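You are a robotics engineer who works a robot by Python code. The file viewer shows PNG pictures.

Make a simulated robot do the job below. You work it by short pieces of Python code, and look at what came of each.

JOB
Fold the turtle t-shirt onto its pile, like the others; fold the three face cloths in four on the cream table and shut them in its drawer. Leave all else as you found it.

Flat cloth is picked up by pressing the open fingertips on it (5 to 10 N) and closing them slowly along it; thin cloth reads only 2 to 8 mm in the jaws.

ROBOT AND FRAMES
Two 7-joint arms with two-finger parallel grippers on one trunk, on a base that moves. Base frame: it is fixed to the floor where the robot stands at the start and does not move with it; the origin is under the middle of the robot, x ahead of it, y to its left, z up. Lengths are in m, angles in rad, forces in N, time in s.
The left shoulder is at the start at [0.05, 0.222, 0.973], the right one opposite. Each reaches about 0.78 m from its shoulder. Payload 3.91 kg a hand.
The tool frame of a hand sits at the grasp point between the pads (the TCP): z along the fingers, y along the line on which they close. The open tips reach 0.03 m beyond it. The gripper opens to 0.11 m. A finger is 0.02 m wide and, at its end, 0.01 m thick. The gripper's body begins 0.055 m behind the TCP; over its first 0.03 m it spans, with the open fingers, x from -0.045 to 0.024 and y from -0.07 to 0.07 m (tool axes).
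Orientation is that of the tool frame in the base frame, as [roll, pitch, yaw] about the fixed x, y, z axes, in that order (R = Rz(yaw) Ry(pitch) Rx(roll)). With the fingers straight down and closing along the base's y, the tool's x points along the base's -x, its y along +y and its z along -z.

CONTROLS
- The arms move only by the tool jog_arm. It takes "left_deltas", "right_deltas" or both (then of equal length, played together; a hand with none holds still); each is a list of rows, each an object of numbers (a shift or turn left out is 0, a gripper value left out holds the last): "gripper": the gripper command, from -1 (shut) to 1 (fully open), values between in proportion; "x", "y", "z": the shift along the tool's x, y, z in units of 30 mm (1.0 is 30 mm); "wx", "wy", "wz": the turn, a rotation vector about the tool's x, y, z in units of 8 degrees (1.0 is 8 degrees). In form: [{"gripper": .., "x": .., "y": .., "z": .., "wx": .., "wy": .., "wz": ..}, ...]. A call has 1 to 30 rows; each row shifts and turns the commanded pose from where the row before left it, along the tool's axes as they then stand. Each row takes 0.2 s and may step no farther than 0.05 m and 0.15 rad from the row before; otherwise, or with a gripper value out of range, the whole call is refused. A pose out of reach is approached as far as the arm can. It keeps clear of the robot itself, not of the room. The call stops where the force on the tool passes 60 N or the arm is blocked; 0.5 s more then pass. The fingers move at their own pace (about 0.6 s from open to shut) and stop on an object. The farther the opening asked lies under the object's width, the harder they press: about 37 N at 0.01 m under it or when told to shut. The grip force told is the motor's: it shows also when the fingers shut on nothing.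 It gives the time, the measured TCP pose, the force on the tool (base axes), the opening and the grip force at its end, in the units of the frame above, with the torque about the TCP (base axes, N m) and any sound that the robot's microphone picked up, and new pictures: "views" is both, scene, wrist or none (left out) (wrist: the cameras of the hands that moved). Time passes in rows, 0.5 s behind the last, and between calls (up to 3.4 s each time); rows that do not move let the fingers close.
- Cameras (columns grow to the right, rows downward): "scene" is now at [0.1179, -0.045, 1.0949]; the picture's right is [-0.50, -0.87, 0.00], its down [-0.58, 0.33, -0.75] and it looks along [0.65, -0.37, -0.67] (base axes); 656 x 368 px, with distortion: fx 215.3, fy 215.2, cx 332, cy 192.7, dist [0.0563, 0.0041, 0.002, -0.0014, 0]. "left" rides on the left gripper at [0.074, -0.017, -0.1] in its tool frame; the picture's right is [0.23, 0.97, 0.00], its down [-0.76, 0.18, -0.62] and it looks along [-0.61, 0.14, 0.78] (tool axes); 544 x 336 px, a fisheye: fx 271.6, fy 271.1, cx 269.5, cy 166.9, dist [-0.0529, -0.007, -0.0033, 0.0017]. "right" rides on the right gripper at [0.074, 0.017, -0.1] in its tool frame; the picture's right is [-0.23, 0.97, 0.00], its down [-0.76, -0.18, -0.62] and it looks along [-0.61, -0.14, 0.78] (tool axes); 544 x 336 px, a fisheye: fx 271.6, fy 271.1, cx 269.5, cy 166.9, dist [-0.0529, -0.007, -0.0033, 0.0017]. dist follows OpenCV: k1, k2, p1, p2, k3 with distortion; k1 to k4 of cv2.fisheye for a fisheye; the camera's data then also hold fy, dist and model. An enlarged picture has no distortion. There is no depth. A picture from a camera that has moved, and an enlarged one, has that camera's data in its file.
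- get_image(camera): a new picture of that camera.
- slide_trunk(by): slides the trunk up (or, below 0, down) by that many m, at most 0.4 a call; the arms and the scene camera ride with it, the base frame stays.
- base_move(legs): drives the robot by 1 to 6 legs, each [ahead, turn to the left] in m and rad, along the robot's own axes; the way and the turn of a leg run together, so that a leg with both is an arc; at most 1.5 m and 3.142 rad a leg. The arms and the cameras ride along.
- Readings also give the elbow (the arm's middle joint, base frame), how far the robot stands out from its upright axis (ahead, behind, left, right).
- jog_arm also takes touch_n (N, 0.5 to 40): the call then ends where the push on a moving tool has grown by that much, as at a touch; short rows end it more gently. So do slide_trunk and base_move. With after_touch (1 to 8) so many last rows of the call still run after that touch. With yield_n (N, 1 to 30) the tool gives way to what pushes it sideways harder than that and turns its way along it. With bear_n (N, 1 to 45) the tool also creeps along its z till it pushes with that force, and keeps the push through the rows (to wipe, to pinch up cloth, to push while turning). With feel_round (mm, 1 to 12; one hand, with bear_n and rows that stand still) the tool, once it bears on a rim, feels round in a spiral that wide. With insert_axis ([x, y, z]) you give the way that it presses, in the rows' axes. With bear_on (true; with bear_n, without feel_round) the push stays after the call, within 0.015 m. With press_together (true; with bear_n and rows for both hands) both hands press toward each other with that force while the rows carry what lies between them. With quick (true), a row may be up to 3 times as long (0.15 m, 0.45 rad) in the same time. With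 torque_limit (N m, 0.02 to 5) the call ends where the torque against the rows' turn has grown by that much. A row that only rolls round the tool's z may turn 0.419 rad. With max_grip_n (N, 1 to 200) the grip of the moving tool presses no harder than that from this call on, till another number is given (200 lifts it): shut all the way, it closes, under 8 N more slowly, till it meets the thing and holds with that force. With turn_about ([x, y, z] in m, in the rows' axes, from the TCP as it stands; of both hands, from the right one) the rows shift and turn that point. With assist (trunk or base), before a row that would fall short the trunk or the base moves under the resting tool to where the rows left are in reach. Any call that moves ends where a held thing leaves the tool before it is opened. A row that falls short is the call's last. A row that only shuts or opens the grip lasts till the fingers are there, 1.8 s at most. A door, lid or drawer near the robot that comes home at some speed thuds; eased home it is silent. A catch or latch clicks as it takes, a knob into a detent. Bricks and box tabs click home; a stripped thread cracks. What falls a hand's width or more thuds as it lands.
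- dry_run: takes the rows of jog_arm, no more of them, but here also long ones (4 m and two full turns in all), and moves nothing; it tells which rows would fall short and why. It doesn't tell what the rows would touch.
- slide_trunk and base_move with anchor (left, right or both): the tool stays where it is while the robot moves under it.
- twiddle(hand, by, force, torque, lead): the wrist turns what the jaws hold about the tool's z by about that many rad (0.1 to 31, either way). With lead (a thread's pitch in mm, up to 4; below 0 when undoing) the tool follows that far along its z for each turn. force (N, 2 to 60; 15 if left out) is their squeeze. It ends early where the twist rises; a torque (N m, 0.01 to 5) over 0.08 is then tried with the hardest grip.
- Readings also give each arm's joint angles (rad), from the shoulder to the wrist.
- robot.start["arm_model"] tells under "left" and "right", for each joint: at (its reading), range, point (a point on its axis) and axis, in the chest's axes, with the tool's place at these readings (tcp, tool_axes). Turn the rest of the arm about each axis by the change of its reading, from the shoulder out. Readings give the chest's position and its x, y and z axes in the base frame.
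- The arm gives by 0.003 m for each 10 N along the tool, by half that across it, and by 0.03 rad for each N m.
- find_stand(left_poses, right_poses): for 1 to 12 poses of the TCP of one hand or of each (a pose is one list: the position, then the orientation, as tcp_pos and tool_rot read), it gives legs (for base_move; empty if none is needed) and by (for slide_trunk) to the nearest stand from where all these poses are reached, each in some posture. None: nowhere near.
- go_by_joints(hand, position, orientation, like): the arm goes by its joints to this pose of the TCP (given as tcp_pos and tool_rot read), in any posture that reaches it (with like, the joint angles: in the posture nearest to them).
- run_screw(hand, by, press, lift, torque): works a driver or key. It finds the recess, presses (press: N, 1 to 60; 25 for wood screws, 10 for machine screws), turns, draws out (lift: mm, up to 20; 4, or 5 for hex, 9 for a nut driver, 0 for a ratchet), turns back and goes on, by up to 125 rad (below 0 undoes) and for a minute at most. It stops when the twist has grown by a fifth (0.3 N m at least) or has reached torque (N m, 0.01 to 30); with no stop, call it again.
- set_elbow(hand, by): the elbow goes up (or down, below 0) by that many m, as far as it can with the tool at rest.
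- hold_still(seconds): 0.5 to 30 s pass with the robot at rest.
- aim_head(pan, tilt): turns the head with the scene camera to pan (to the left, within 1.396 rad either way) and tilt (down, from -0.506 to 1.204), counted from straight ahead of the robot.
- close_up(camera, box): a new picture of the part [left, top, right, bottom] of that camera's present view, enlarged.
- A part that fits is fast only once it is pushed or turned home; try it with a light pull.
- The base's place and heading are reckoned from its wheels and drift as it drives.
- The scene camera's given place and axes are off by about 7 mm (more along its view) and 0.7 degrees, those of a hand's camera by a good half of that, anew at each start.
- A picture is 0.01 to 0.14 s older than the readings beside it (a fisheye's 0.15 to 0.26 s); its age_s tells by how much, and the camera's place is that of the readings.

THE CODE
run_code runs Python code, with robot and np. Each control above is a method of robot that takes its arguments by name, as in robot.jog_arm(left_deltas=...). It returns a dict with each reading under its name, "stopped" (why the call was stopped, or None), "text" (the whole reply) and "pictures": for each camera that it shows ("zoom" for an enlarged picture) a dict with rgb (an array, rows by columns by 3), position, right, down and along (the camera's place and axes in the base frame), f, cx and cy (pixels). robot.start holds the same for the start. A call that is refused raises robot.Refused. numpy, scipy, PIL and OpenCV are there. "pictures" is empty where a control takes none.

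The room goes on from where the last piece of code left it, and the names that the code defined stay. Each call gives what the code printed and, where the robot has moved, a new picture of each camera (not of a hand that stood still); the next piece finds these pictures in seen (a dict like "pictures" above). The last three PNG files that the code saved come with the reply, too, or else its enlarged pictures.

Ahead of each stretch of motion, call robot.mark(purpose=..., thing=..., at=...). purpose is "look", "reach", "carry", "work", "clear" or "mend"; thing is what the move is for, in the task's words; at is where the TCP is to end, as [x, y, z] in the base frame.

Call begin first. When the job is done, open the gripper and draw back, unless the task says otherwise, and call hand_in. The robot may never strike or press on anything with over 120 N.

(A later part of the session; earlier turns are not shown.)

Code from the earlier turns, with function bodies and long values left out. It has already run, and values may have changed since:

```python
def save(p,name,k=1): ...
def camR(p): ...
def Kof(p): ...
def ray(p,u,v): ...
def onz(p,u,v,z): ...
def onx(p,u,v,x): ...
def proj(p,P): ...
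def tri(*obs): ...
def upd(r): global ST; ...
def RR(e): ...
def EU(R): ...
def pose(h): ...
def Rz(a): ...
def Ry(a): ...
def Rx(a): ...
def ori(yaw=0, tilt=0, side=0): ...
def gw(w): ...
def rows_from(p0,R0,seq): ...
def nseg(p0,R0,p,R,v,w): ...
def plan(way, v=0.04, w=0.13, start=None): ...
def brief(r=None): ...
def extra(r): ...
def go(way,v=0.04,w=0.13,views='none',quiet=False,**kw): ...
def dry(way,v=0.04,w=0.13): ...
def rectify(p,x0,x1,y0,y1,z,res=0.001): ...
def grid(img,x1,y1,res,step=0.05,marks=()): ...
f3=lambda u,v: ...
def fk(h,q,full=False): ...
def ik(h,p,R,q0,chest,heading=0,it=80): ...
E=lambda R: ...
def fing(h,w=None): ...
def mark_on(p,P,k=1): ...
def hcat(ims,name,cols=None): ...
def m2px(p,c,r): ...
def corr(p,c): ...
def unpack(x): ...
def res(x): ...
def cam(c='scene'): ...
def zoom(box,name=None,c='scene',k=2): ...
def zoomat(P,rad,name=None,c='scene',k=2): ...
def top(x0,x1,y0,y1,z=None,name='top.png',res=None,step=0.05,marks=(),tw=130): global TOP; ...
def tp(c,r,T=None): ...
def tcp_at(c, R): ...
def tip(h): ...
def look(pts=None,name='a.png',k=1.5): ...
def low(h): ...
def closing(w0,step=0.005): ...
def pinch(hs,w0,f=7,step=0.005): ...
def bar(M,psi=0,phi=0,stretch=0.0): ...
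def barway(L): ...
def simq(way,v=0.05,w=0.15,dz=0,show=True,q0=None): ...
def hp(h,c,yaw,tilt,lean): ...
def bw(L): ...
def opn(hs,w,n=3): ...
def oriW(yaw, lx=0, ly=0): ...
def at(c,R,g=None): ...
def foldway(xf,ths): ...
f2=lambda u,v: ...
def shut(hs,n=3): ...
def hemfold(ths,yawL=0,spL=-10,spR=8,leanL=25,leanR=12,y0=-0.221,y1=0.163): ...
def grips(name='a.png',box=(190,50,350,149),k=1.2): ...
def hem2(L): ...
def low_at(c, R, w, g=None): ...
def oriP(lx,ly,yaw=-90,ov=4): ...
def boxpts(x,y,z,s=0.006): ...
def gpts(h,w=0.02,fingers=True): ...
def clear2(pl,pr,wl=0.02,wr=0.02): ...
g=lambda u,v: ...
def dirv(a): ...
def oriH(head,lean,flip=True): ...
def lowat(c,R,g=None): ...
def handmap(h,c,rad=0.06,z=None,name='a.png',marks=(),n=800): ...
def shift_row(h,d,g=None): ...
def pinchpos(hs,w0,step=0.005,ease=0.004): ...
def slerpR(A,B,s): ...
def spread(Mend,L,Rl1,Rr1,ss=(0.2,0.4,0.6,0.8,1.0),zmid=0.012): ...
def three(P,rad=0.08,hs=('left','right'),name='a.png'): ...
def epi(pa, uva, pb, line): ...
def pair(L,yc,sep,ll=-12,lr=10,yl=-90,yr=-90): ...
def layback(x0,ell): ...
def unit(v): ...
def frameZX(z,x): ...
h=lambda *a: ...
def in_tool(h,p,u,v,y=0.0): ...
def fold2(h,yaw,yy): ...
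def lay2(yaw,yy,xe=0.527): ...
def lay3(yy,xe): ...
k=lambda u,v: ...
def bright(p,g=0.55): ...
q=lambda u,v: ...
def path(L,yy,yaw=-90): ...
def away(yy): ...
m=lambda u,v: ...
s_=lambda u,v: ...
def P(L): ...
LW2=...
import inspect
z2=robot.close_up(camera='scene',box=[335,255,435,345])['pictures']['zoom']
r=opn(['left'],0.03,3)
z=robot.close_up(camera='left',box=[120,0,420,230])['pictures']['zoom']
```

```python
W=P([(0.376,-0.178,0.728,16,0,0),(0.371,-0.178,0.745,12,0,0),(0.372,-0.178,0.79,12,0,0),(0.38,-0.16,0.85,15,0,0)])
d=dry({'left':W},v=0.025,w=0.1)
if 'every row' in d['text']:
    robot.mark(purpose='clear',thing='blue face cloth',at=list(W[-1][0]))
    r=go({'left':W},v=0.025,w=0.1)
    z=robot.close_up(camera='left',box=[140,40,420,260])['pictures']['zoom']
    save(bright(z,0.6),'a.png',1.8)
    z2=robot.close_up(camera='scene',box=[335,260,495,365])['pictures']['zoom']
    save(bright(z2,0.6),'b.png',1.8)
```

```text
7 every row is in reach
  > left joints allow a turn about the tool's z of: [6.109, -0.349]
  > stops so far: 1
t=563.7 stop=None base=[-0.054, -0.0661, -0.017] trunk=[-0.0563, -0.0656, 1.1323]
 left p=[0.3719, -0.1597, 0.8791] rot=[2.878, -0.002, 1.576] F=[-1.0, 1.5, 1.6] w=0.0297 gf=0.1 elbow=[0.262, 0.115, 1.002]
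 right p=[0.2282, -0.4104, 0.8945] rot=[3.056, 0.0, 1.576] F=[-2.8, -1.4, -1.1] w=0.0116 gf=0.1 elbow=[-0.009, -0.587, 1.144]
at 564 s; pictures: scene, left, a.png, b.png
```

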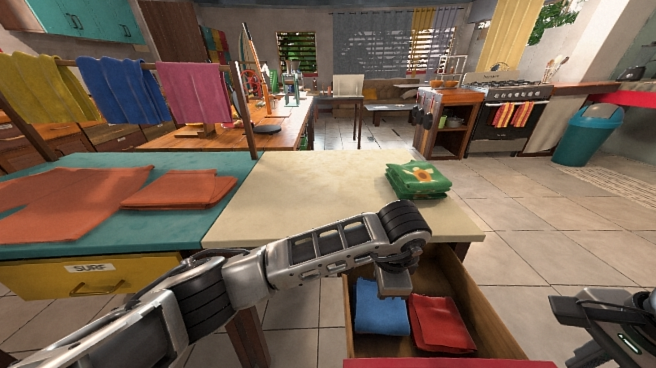

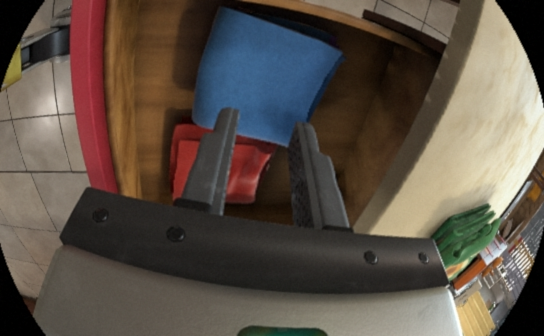

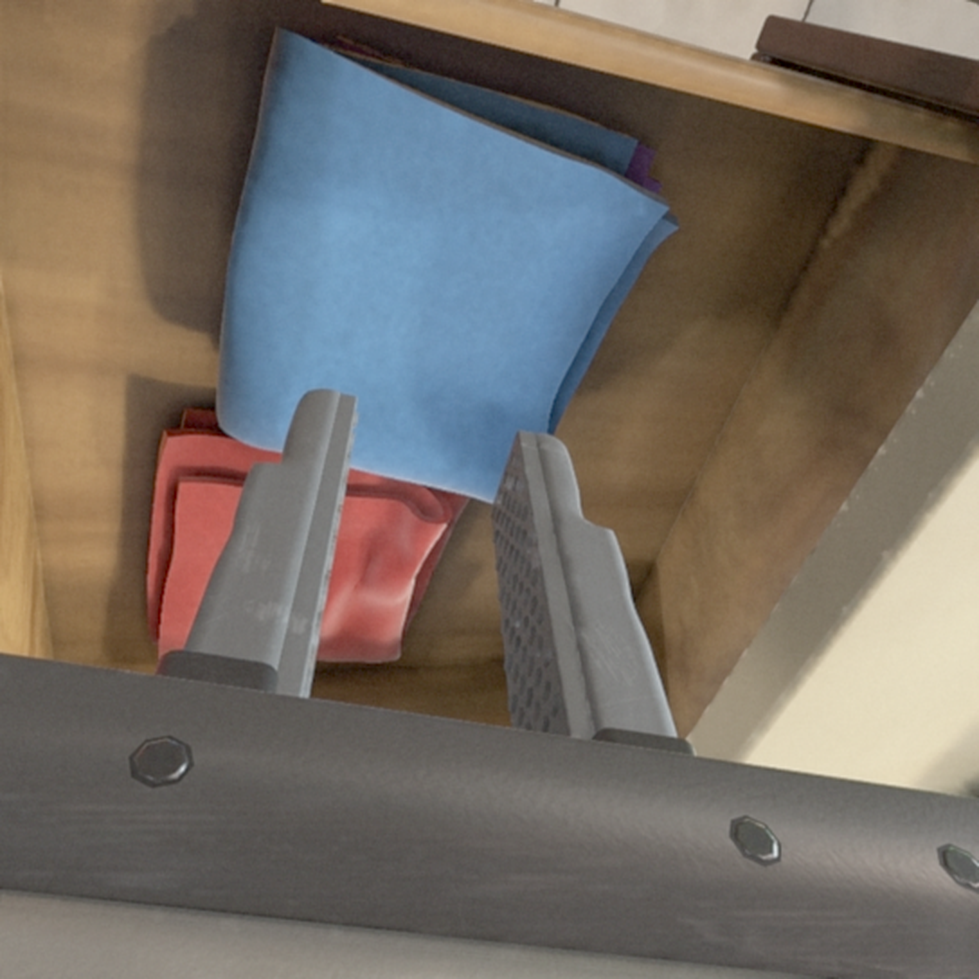

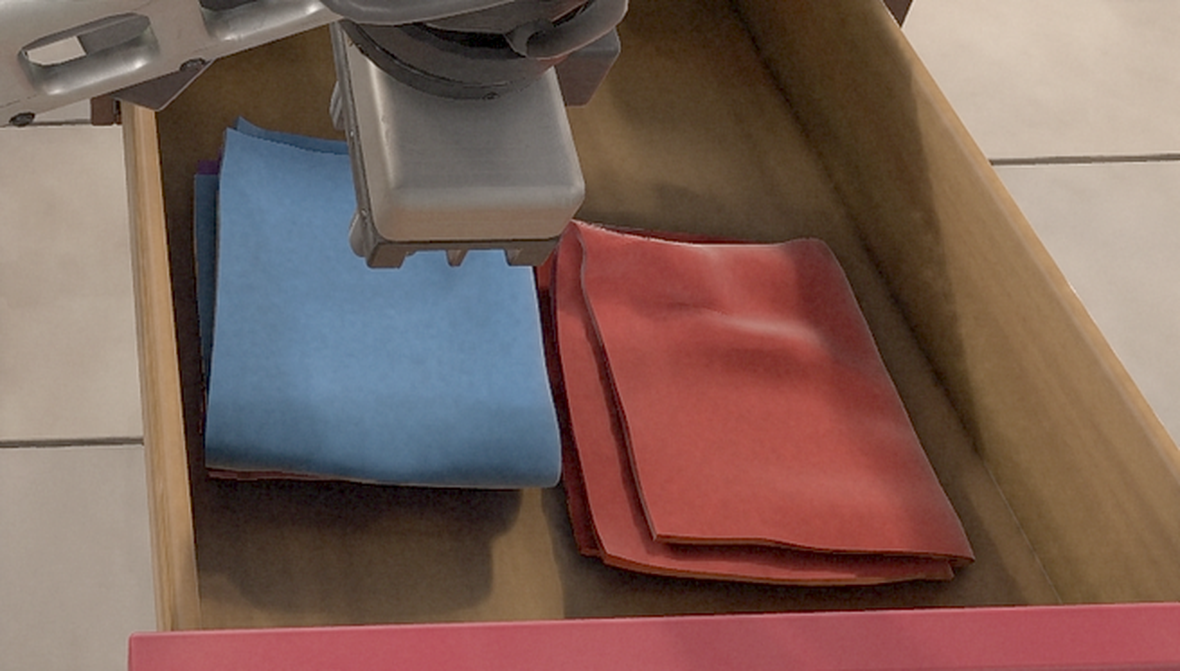

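```python
k=1.8
for nm,a,b in [('top',(668,207),(229,128)),('2nd',(680,228),(240,118)),('low',(637,140),(196,175)),('spine+y',(276,29),(206,464)),('purple',(655,150),(198,162))]:
    print(nm,tri((z,a[0]/k,a[1]/k),(z2,b[0]/k,b[1]/k)))
z3=robot.close_up(camera='right',box=[290,0,460,90])['pictures']['zoom']
save(bright(z3,0.6),'a.png',2)
```

```text
top (array([ 0.5359, -0.1523,  0.6631]), [0.0079, 0.0079])
2nd (array([ 0.5919, -0.1715,  0.5969]), [0.0063, 0.0063])
low (array([ 0.4753, -0.1255,  0.717 ]), [0.0086, 0.0086])
spine+y (array([ 0.3554, -0.1187,  0.7177]), [0.0074, 0.0074])
purple (array([ 0.4942, -0.1293,  0.6995]), [0.0086, 0.0086])
at 564 s; pictures: a.png
```

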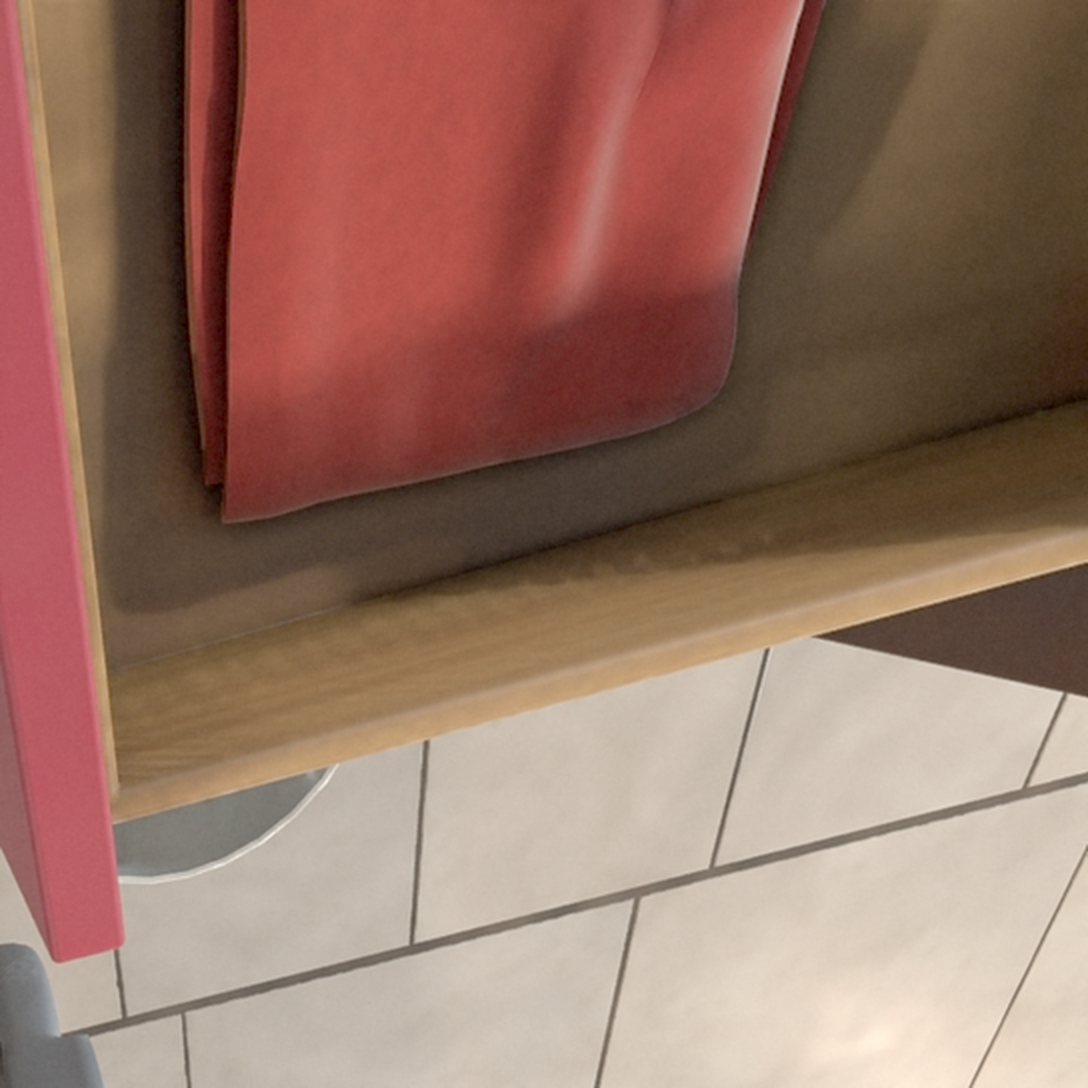

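```python
for nm,a,b,zz in [('top',(668,207),(229,128),0.727),('2nd',(680,228),(240,118),0.722),('low',(637,140),(196,175),0.712),('spine+y',(276,29),(206,464),0.715),('purple',(655,150),(198,162),0.70)]:
    print(nm,onz(z,a[0]/k,a[1]/k,zz).round(3),onz(z2,b[0]/k,b[1]/k,zz).round(3))
for a in [(225,432),(495,502),(550,420)]: print(onz(z,a[0]/k,a[1]/k,0.72).round(3))
zz=robot.close_up(camera='left',box=[290,20,370,100])['pictures']['zoom']; save(bright(zz,0.55),'a.png',1.6)
zs=robot.close_up(camera='scene',box=[345,268,395,303])['pictures']['zoom']; save(bright(zs,0.55),'b.png',1.6)
```

```text
top [ 0.49  -0.133  0.727] [ 0.492 -0.15   0.727]
2nd [ 0.501 -0.14   0.722] [ 0.501 -0.156  0.722]
low [ 0.478 -0.117  0.712] [ 0.48  -0.135  0.712]
spine+y [ 0.356 -0.111  0.715] [ 0.357 -0.126  0.715]
purple [ 0.493 -0.121  0.7  ] [ 0.495 -0.138  0.7  ]
[ 0.349 -0.238  0.72 ]
[ 0.467 -0.265  0.72 ]
[ 0.479 -0.222  0.72 ]
at 564 s; pictures: a.png, b.png
```

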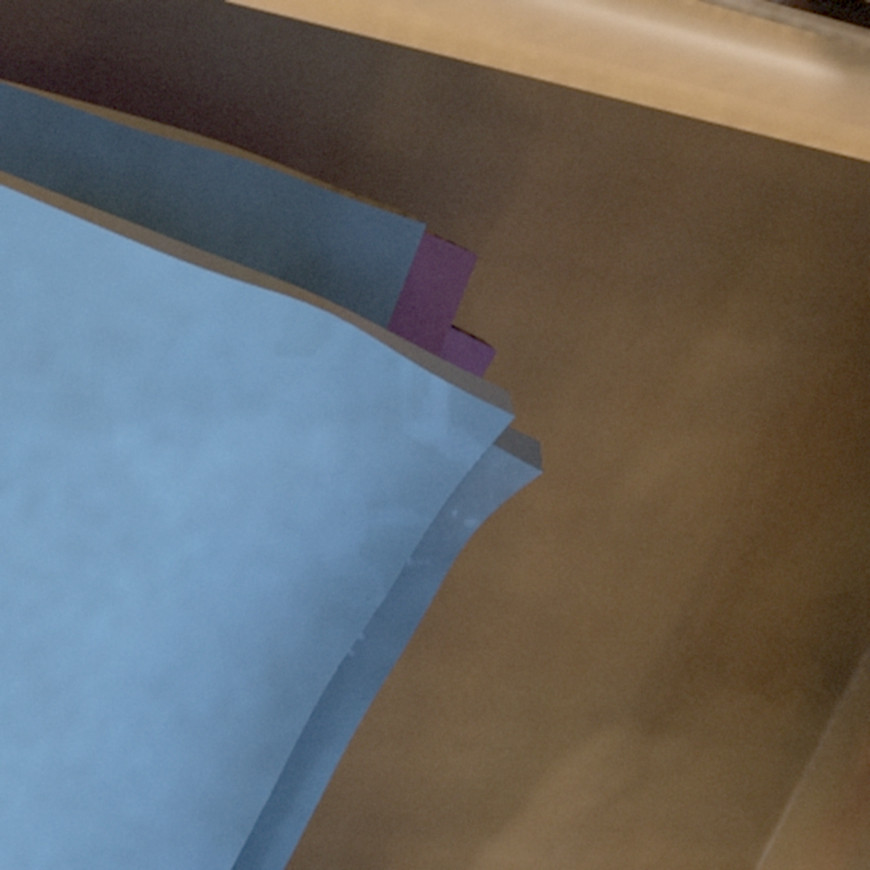

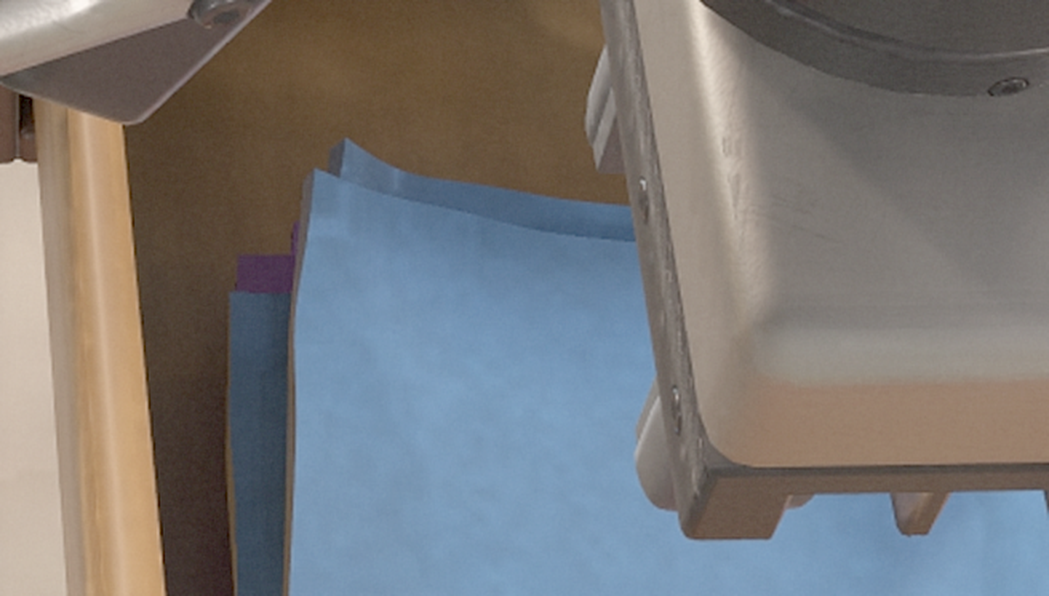

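```python
p=cam('right'); print(proj(p,[[0.47,-0.26,0.71],[0.36,-0.24,0.71]]))
zz=robot.close_up(camera='right',box=[330,0,450,40])['pictures']['zoom']; save(bright(zz,0.55),'a.png',2.4)
zl=robot.close_up(camera='left',box=[230,100,330,180])['pictures']['zoom']; save(bright(zl,0.55),'b.png',1.6)
```

```text
[[421.0742 -70.648 ]
 [339.1425 -94.1292]]
at 564 s; pictures: a.png, b.png
```

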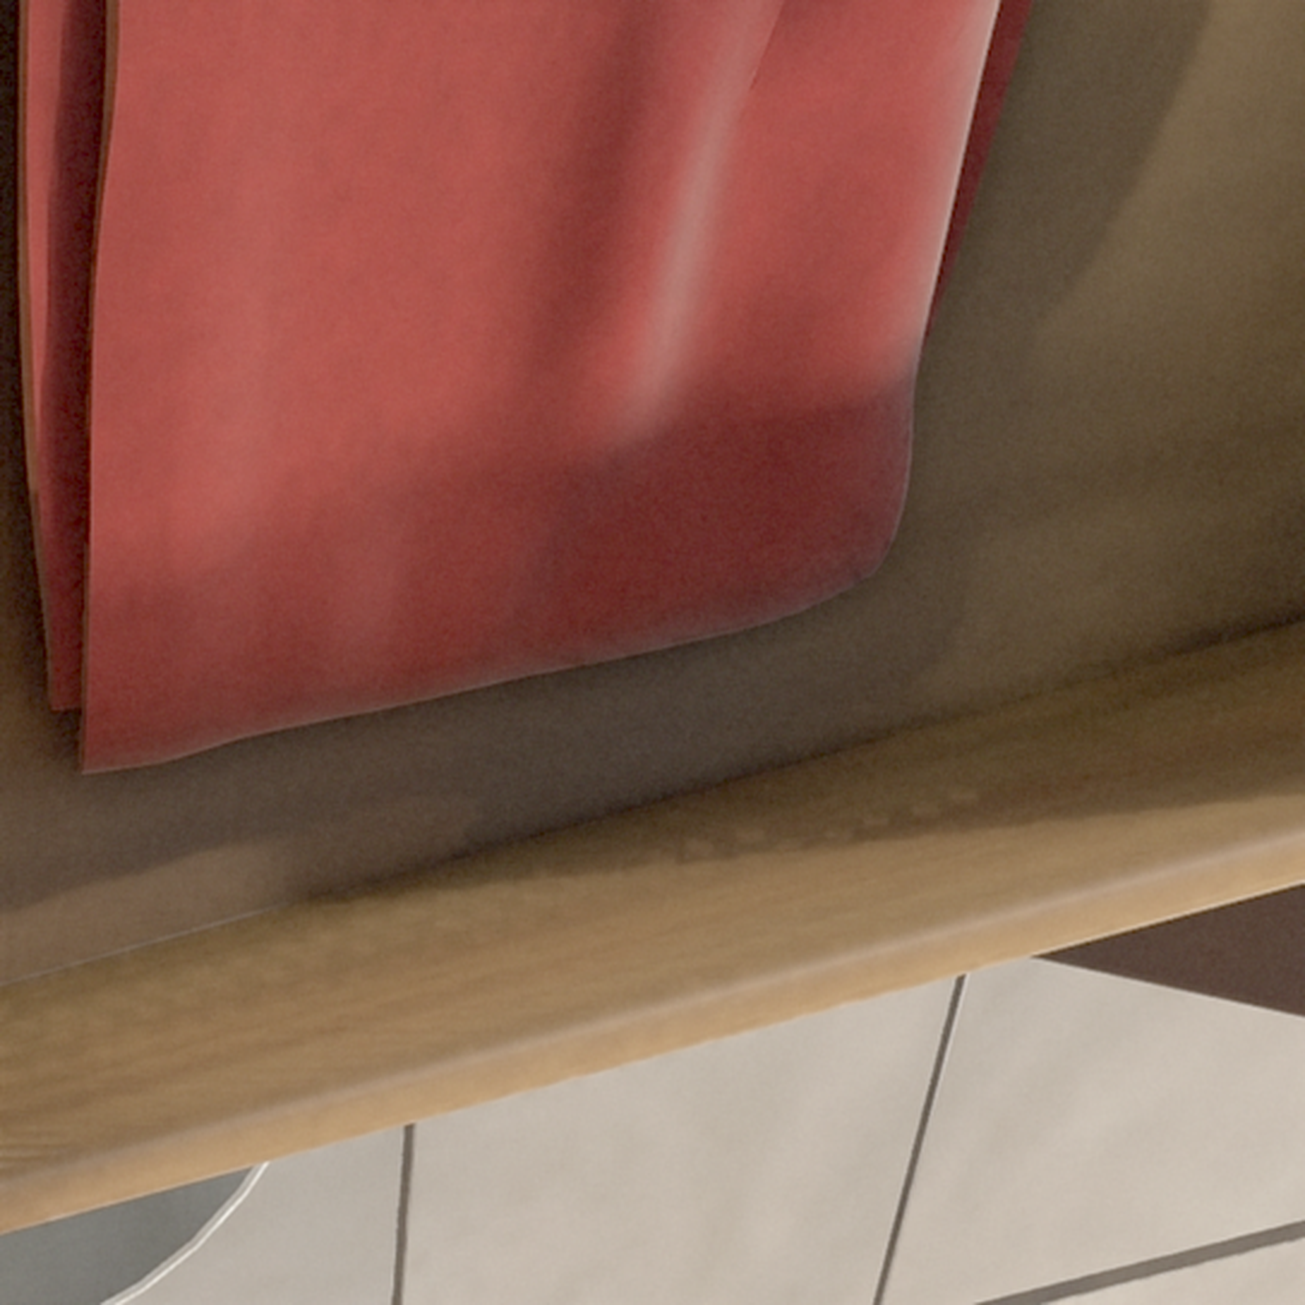

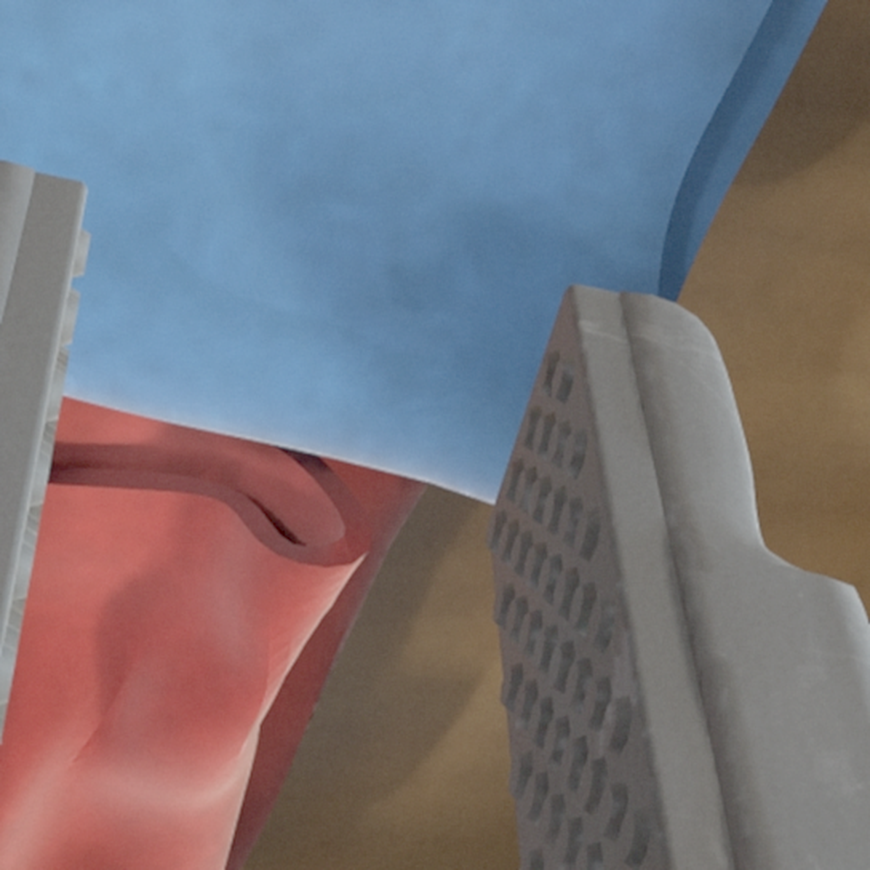

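```python
WL=P([(0.38,-0.10,0.90,17,0,0),(0.37,0.05,0.95,21,0,0),(0.36,0.22,0.97,25,0,0)])
WL=[(p,R,gw(0.11) if i==2 else None) for i,(p,R,g) in enumerate(WL)]
for y in (-0.32,-0.29):
    WR=P([(0.222,-0.37,0.845,5,0,0),(0.220,y,0.81,5,0,0),(0.221,y,0.776,5,0,0)])
    d=dry({'left':WL,'right':WR},v=0.035,w=0.1)
```

```text
13 every row is in reach
13 every row is in reach
at 564 s; pictures: scene
```

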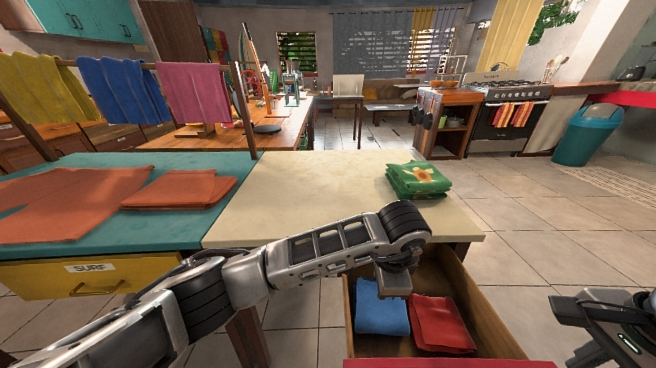

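```python
c=onz(z3,55/2,962/2,0.80); c2=onz(z3,122/2,945/2,0.80); print(c,c2)
WR=P([(0.222,-0.37,0.845,5,0,0),(0.219,-0.30,0.812,5,0,0),(0.220,-0.295,0.776,5,0,0)])
d=dry({'left':WL,'right':WR},v=0.035,w=0.1)
if 'every row' in d['text'] and c[0]>0.246:
    robot.mark(purpose='reach',thing='drawer',at=list(WR[-1][0]))
    r=go({'left':WL,'right':WR},v=0.035,w=0.1)
    print(tip('right'))
    z2=robot.close_up(camera='scene',box=[335,260,495,365])['pictures']['zoom']
    save(bright(z2,0.6),'b.png',1.8)
    save(bright(cam('right'),0.7),'a.png',2)
```

```text
[ 0.2598 -0.432   0.8   ] [ 0.2739 -0.4319  0.8   ]
13 every row is in reach
  > left joints allow a turn about the tool's z of: [5.411, -0.524]
  > right joints allow a turn about the tool's z of: [4.014, -2.618]
  > stops so far: 1
t=566.8 stop=None base=[-0.054, -0.0661, -0.017] trunk=[-0.0561, -0.0657, 1.1333]
 left p=[0.3488, 0.2202, 0.996] rot=[2.707, 0.007, 1.564] F=[-1.2, 1.1, 0.9] w=0.1099 gf=0.1 elbow=[0.091, 0.436, 1.089]
 right p=[0.2171, -0.2955, 0.8058] rot=[3.056, -0.002, 1.567] F=[-0.3, 0.8, 0.3] w=0.0116 gf=0.1 elbow=[0.069, -0.552, 1.017]
[ 0.2197 -0.2954  0.7759]
at 567 s; pictures: scene, right, left, b.png, a.png
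```

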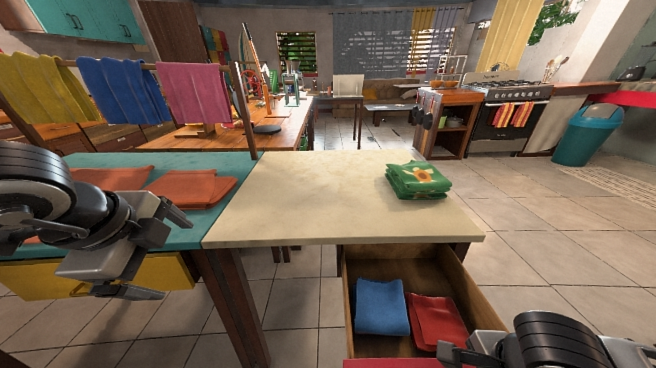

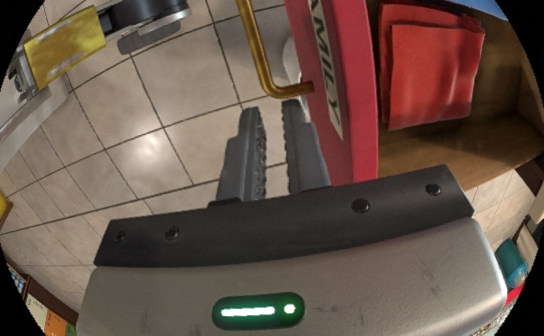

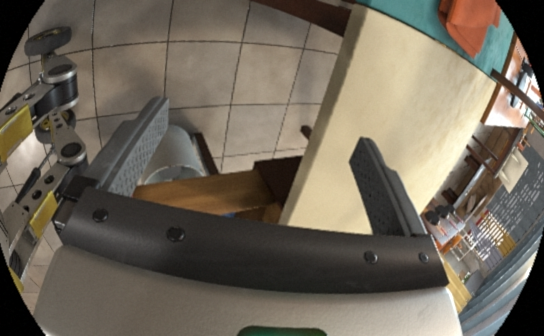

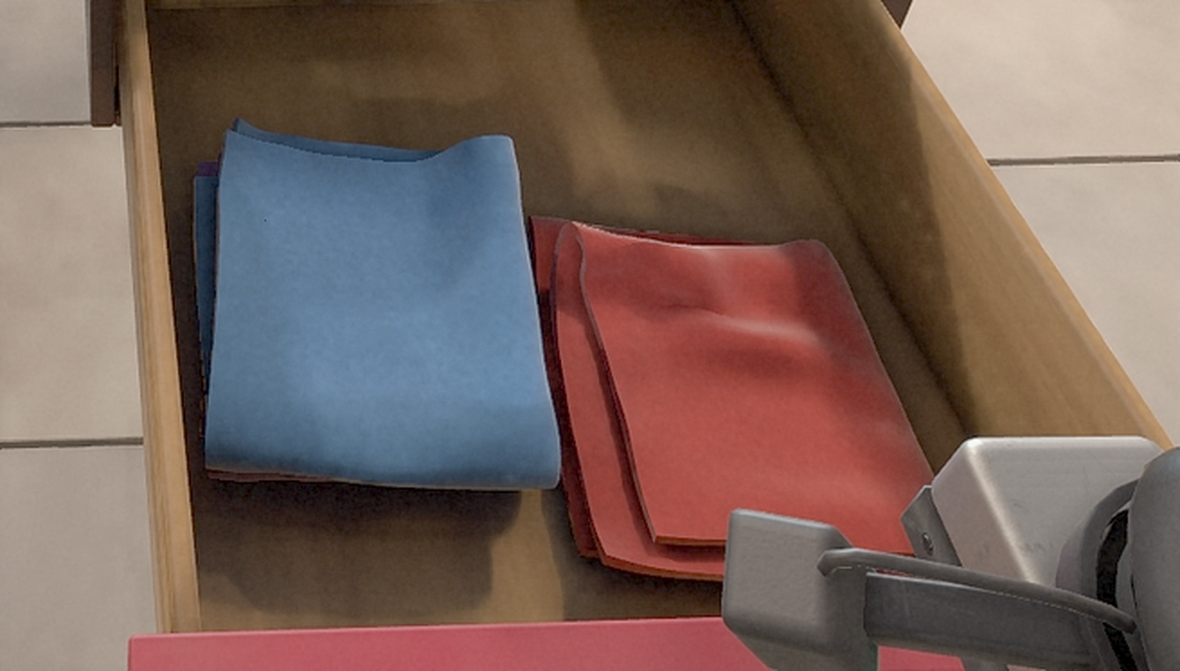

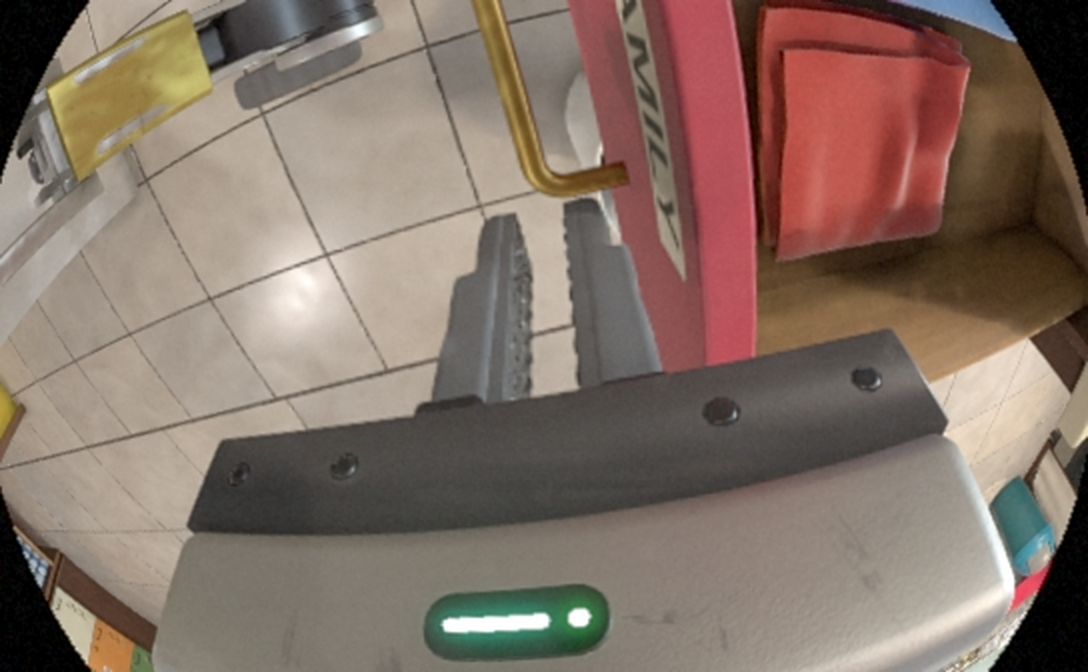

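```python
t0=tip('right'); dv=dirv(0.7); print(dv)
def pt(s): 
    q=t0+np.array(list(dv[:2])+[0])*s; return q
Ls=[(0.025,6),(0.06,8),(0.22,17),(0.262,18)]
W=P([(pt(s)[0],pt(s)[1],0.774,l,0,0) for s,l in Ls])
d=dry({'right':W},v=[0.0125,0.018,0.027,0.014],w=0.1)
if 'every row' in d['text']:
    robot.mark(purpose='work',thing='drawer',at=[0.50,-0.292,0.803])
    r=go({'right':W},v=[0.0125,0.018,0.027,0.014],w=0.1)
    print(tip('right'), r['text'][-300:])
    save(bright(cam('right'),0.7),'a.png',2)
```

```text
[0.9999 0.0122 0.    ]
13 every row is in reach
  > right joints allow a turn about the tool's z of: [4.189, -2.269]
  > stops so far: 1
t=569.9 stop=None base=[-0.054, -0.0661, -0.017] trunk=[-0.0563, -0.0657, 1.1333]
 left p=[0.3486, 0.2204, 0.9961] rot=[2.707, 0.005, 1.566] F=[-1.2, 1.9, 1.6] w=0.1099 gf=0.1 elbow=[0.091, 0.436, 1.089]
 right p=[0.4723, -0.2922, 0.8026] rot=[2.833, 0.004, 1.578] F=[-6.5, 1.0, -4.7] w=0.0111 gf=0.1 elbow=[0.183, -0.464, 0.988]
[ 0.4814 -0.2922  0.774 ] unk travel left (down, up): [-0.374, 0.108]
robot x, y, heading: [-0.054, -0.0661, -0.017]
stands out: [0.57, 0.29, 0.57, 0.47]
chest position: [-0.0563, -0.0657, 1.1333]
chest axes: [[0.9999, -0.0159, 0.0], [0.0159, 0.9999, 0.0002], [0.0, -0.0001, 1.0]]
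head pan, tilt: [0.002, 0.55]
stops so far: 1
at 570 s; pictures: scene, right, a.png
```

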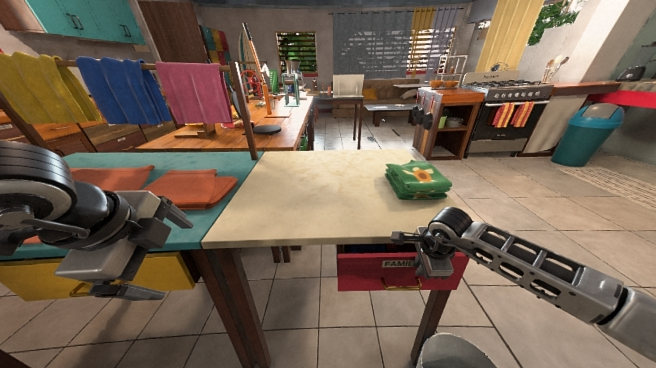

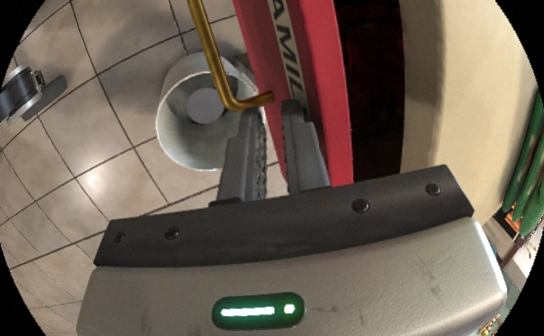

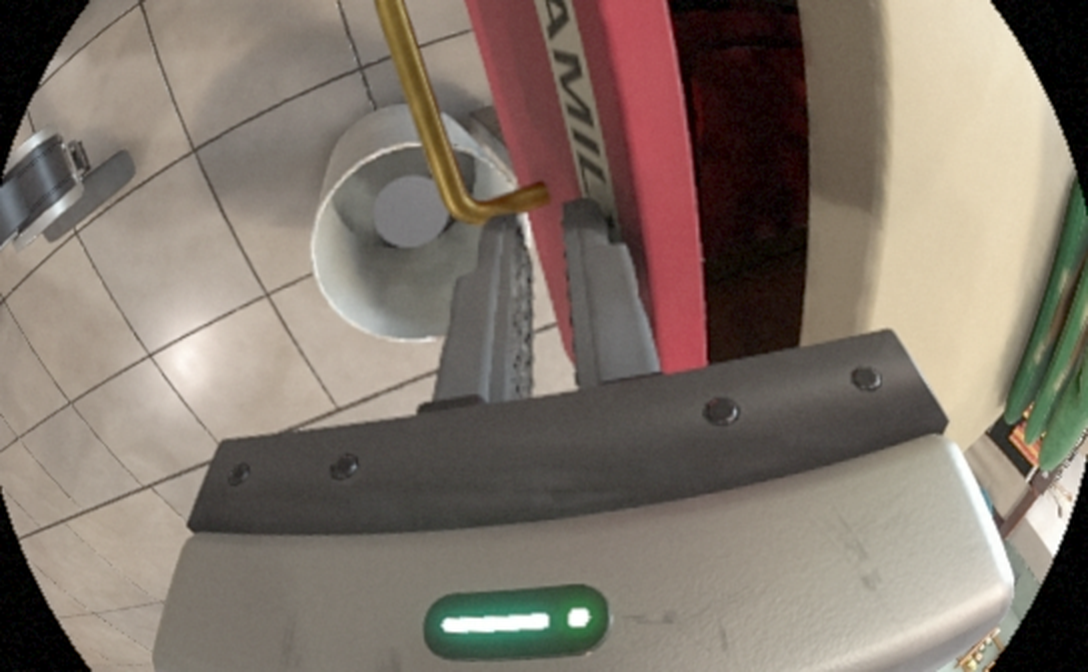

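```python
p,R=pose('right')
step=R.T@(np.array([dv[0],dv[1],0])*0.004)/0.03
rows=[{'x':float(step[0]),'y':float(step[1]),'z':float(step[2])} for _ in range(11)]
r=upd(robot.jog_arm(right_deltas=rows,touch_n=8)); extra(r); brief(r)
print(tip('right')); print(r['text'][:400])
save(bright(cam('right'),0.7),'a.png',2)
```

```text
> right joints allow a turn about the tool's z of: [4.363, -2.269]
  > heard: thud
  > stops so far: 1
  > stopped in row 10 (right hand): the force on the tool changed by as much as was asked; the commanded pose now lies on the row's line, as far along as the tool got
t=572.3 stop=stopped in row 10 (right hand): the force on the tool changed by as much as was asked; the commanded pose now lies on the row's line, as far along as the tool got base=[-0.0539, -0.0661, -0.017] trunk=[-0.0565, -0.0657, 1.1333]
 left p=[0.3484, 0.2204, 0.9962] rot=[2.707, 0.005, 1.566] F=[-1.2, 1.6, 1.6] w=0.1099 gf=0.0 elbow=[0.091, 0.436, 1.089]
 right p=[0.5012, -0.292, 0.8033] rot=[2.838, 0.003, 1.578] F=[-8.2, 1.4, -2.6] w=0.0108 gf=0.0 elbow=[0.201, -0.446, 0.992]
[ 0.5102 -0.292   0.7747]
t: 572.3
left_tcp_pos: [0.3484, 0.2204, 0.9962]
left_tool_rot: [2.707, 0.005, 1.566]
left_force: [-1.2, 1.6, 1.6]
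left_wrist_torque: [-0.26, -0.11, -0.14]
left_width: 0.1099
left_grip_force: 0.0
left_joint angles: [0.967, 1.279, -0.761, 2.279, -1.895, 1.576, 2.466]
left_elbow: [0.091, 0.436, 1.089]
right_tcp_pos: [0.5012, -0.292, 0.8033]
right_tool_rot: [2.838, 0.003, 1.578]
right_force: [-8.2, 1.
at 572 s; pictures: scene, right, a.png
```

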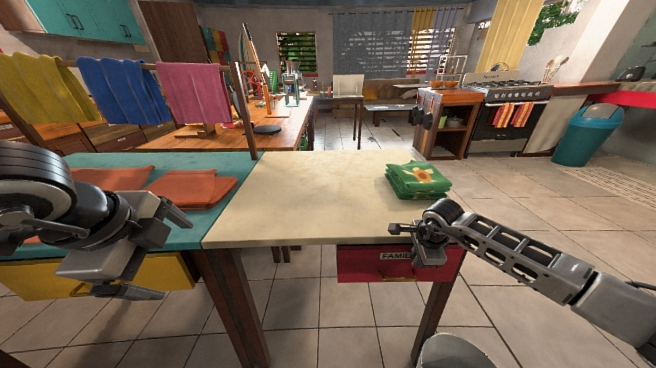

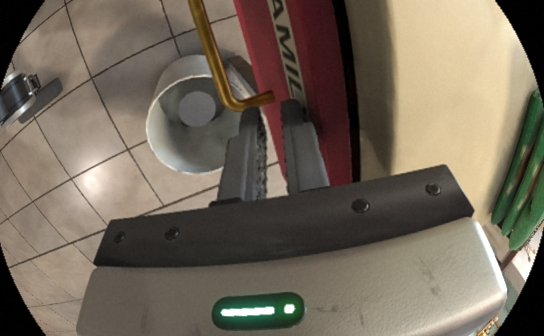

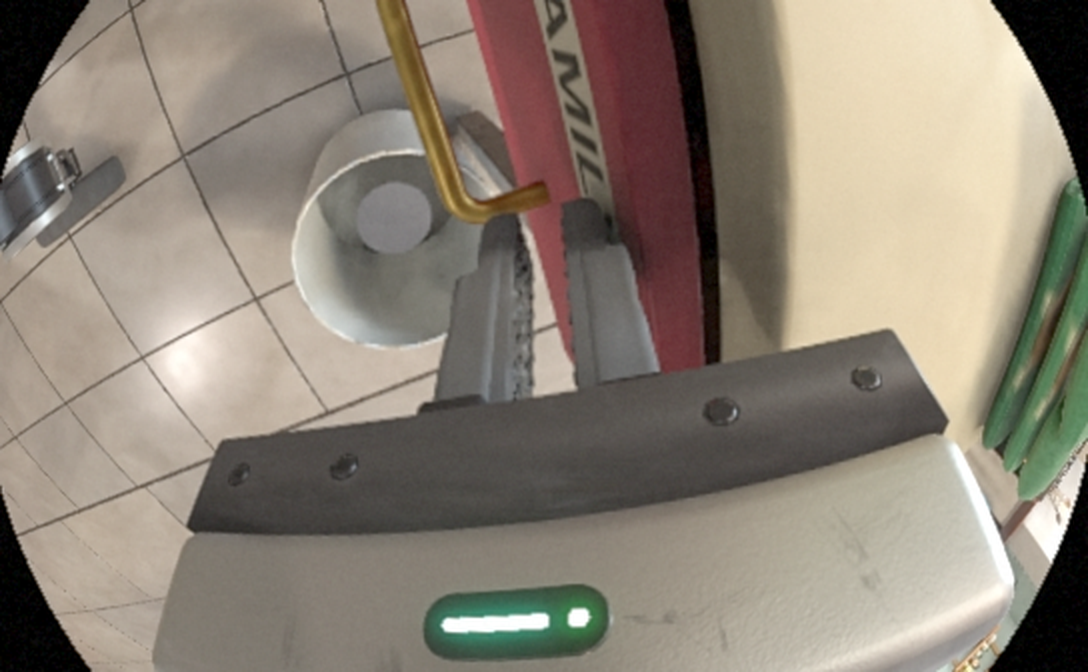

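```python
p=cam('right')
for uv in [(272,96),(234,105),(210,50),(197,5)]:
    print(uv,onz(p,uv[0],uv[1],0.7235).round(4))
print('panel top',onz(p,323,90,0.80).round(4),onz(p,346,90,0.80).round(4))
zs=robot.close_up(camera='scene',box=[320,225,490,320])['pictures']['zoom']; save(bright(zs,0.6),'a.png',1.8)
zs2=robot.close_up(camera='scene',box=[200,235,520,368])['pictures']['zoom']; save(bright(zs2,0.7),'b.png',1.8)
```

```text
(272, 96) [ 0.5234 -0.3021  0.7235]
(234, 105) [ 0.4943 -0.2987  0.7235]
(210, 50) [ 0.4903 -0.2532  0.7235]
(197, 5) [ 0.4911 -0.2193  0.7235]
panel top [ 0.5305 -0.2723  0.8   ] [ 0.543 -0.276  0.8  ]
at 572 s; pictures: a.png, b.png
```

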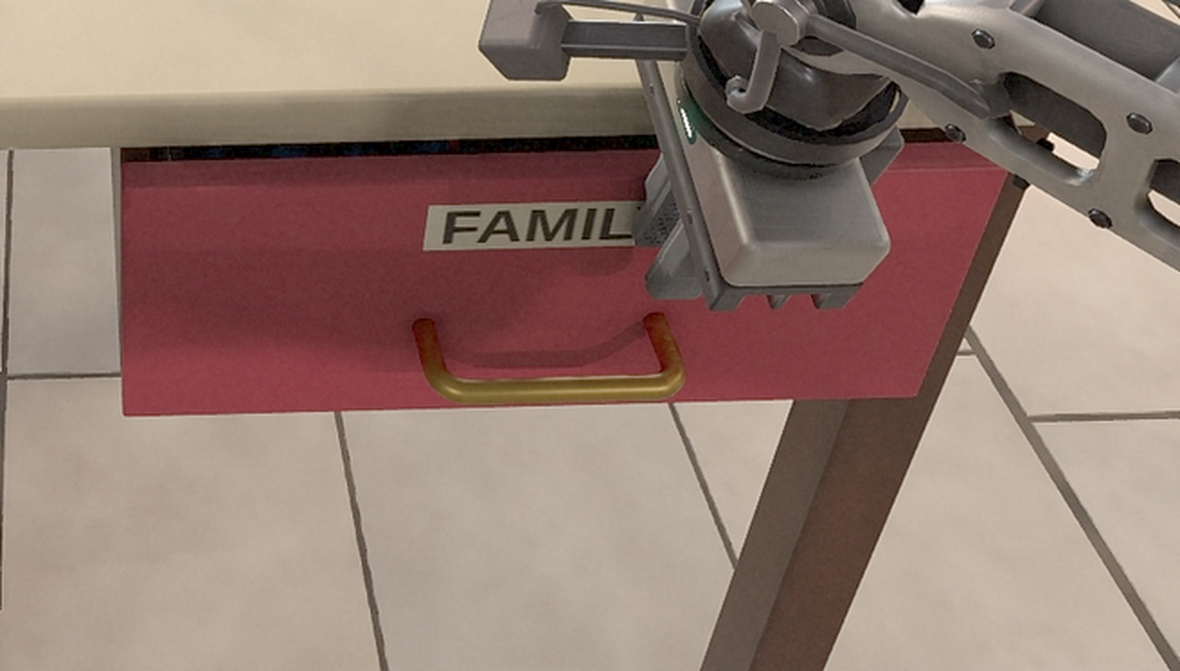

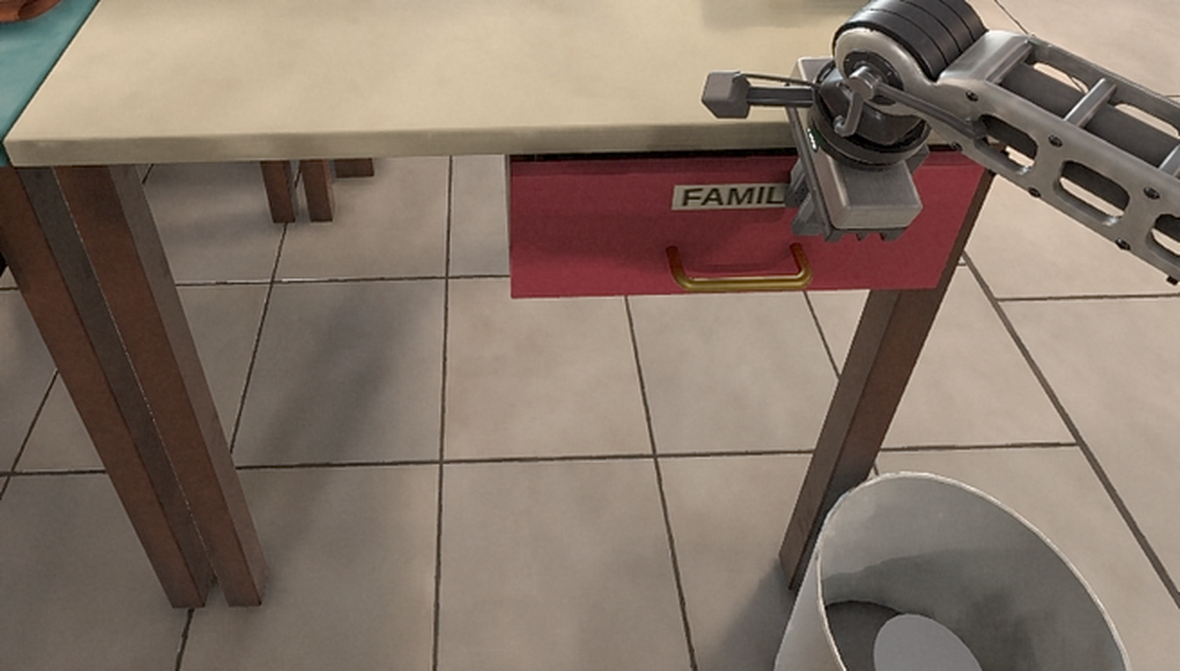

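```python
W=P([(0.475,-0.295,0.785,18,0,0),(0.41,-0.35,0.86,20,0,0),(0.37,-0.42,0.94,22,0,0)])
W=[(p,R,gw(0.11) if i>=1 else None) for i,(p,R,g) in enumerate(W)]
d=dry({'right':W},v=[0.02,0.035,0.035],w=0.1)
if 'every row' in d['text']:
    robot.mark(purpose='clear',thing='drawer',at=list(W[-1][0]))
    r=go({'right':W},v=[0.02,0.035,0.035],w=0.1)
    zs=robot.close_up(camera='scene',box=[320,225,490,320])['pictures']['zoom']; save(bright(zs,0.6),'a.png',1.8)
    zs2=robot.close_up(camera='scene',box=[370,150,470,206])['pictures']['zoom']; save(bright(zs2,0.8),'b.png',1.8)
    save(cam('scene'),'c.png',2)
```

```text
10 every row is in reach
  > right joints allow a turn about the tool's z of: [3.84, -2.094]
  > stops so far: 1
t=574.7 stop=None base=[-0.054, -0.0661, -0.017] trunk=[-0.0562, -0.0656, 1.1333]
 left p=[0.3486, 0.2205, 0.9959] rot=[2.707, 0.005, 1.566] F=[-1.8, 1.8, 0.3] w=0.1099 gf=0.2 elbow=[0.091, 0.436, 1.089]
 right p=[0.3567, -0.4194, 0.9665] rot=[2.74, -0.005, 1.566] F=[-1.1, -0.2, 0.2] w=0.1099 gf=0.1 elbow=[0.046, -0.58, 1.101]
at 575 s; pictures: scene, right, a.png, b.png, c.png
```

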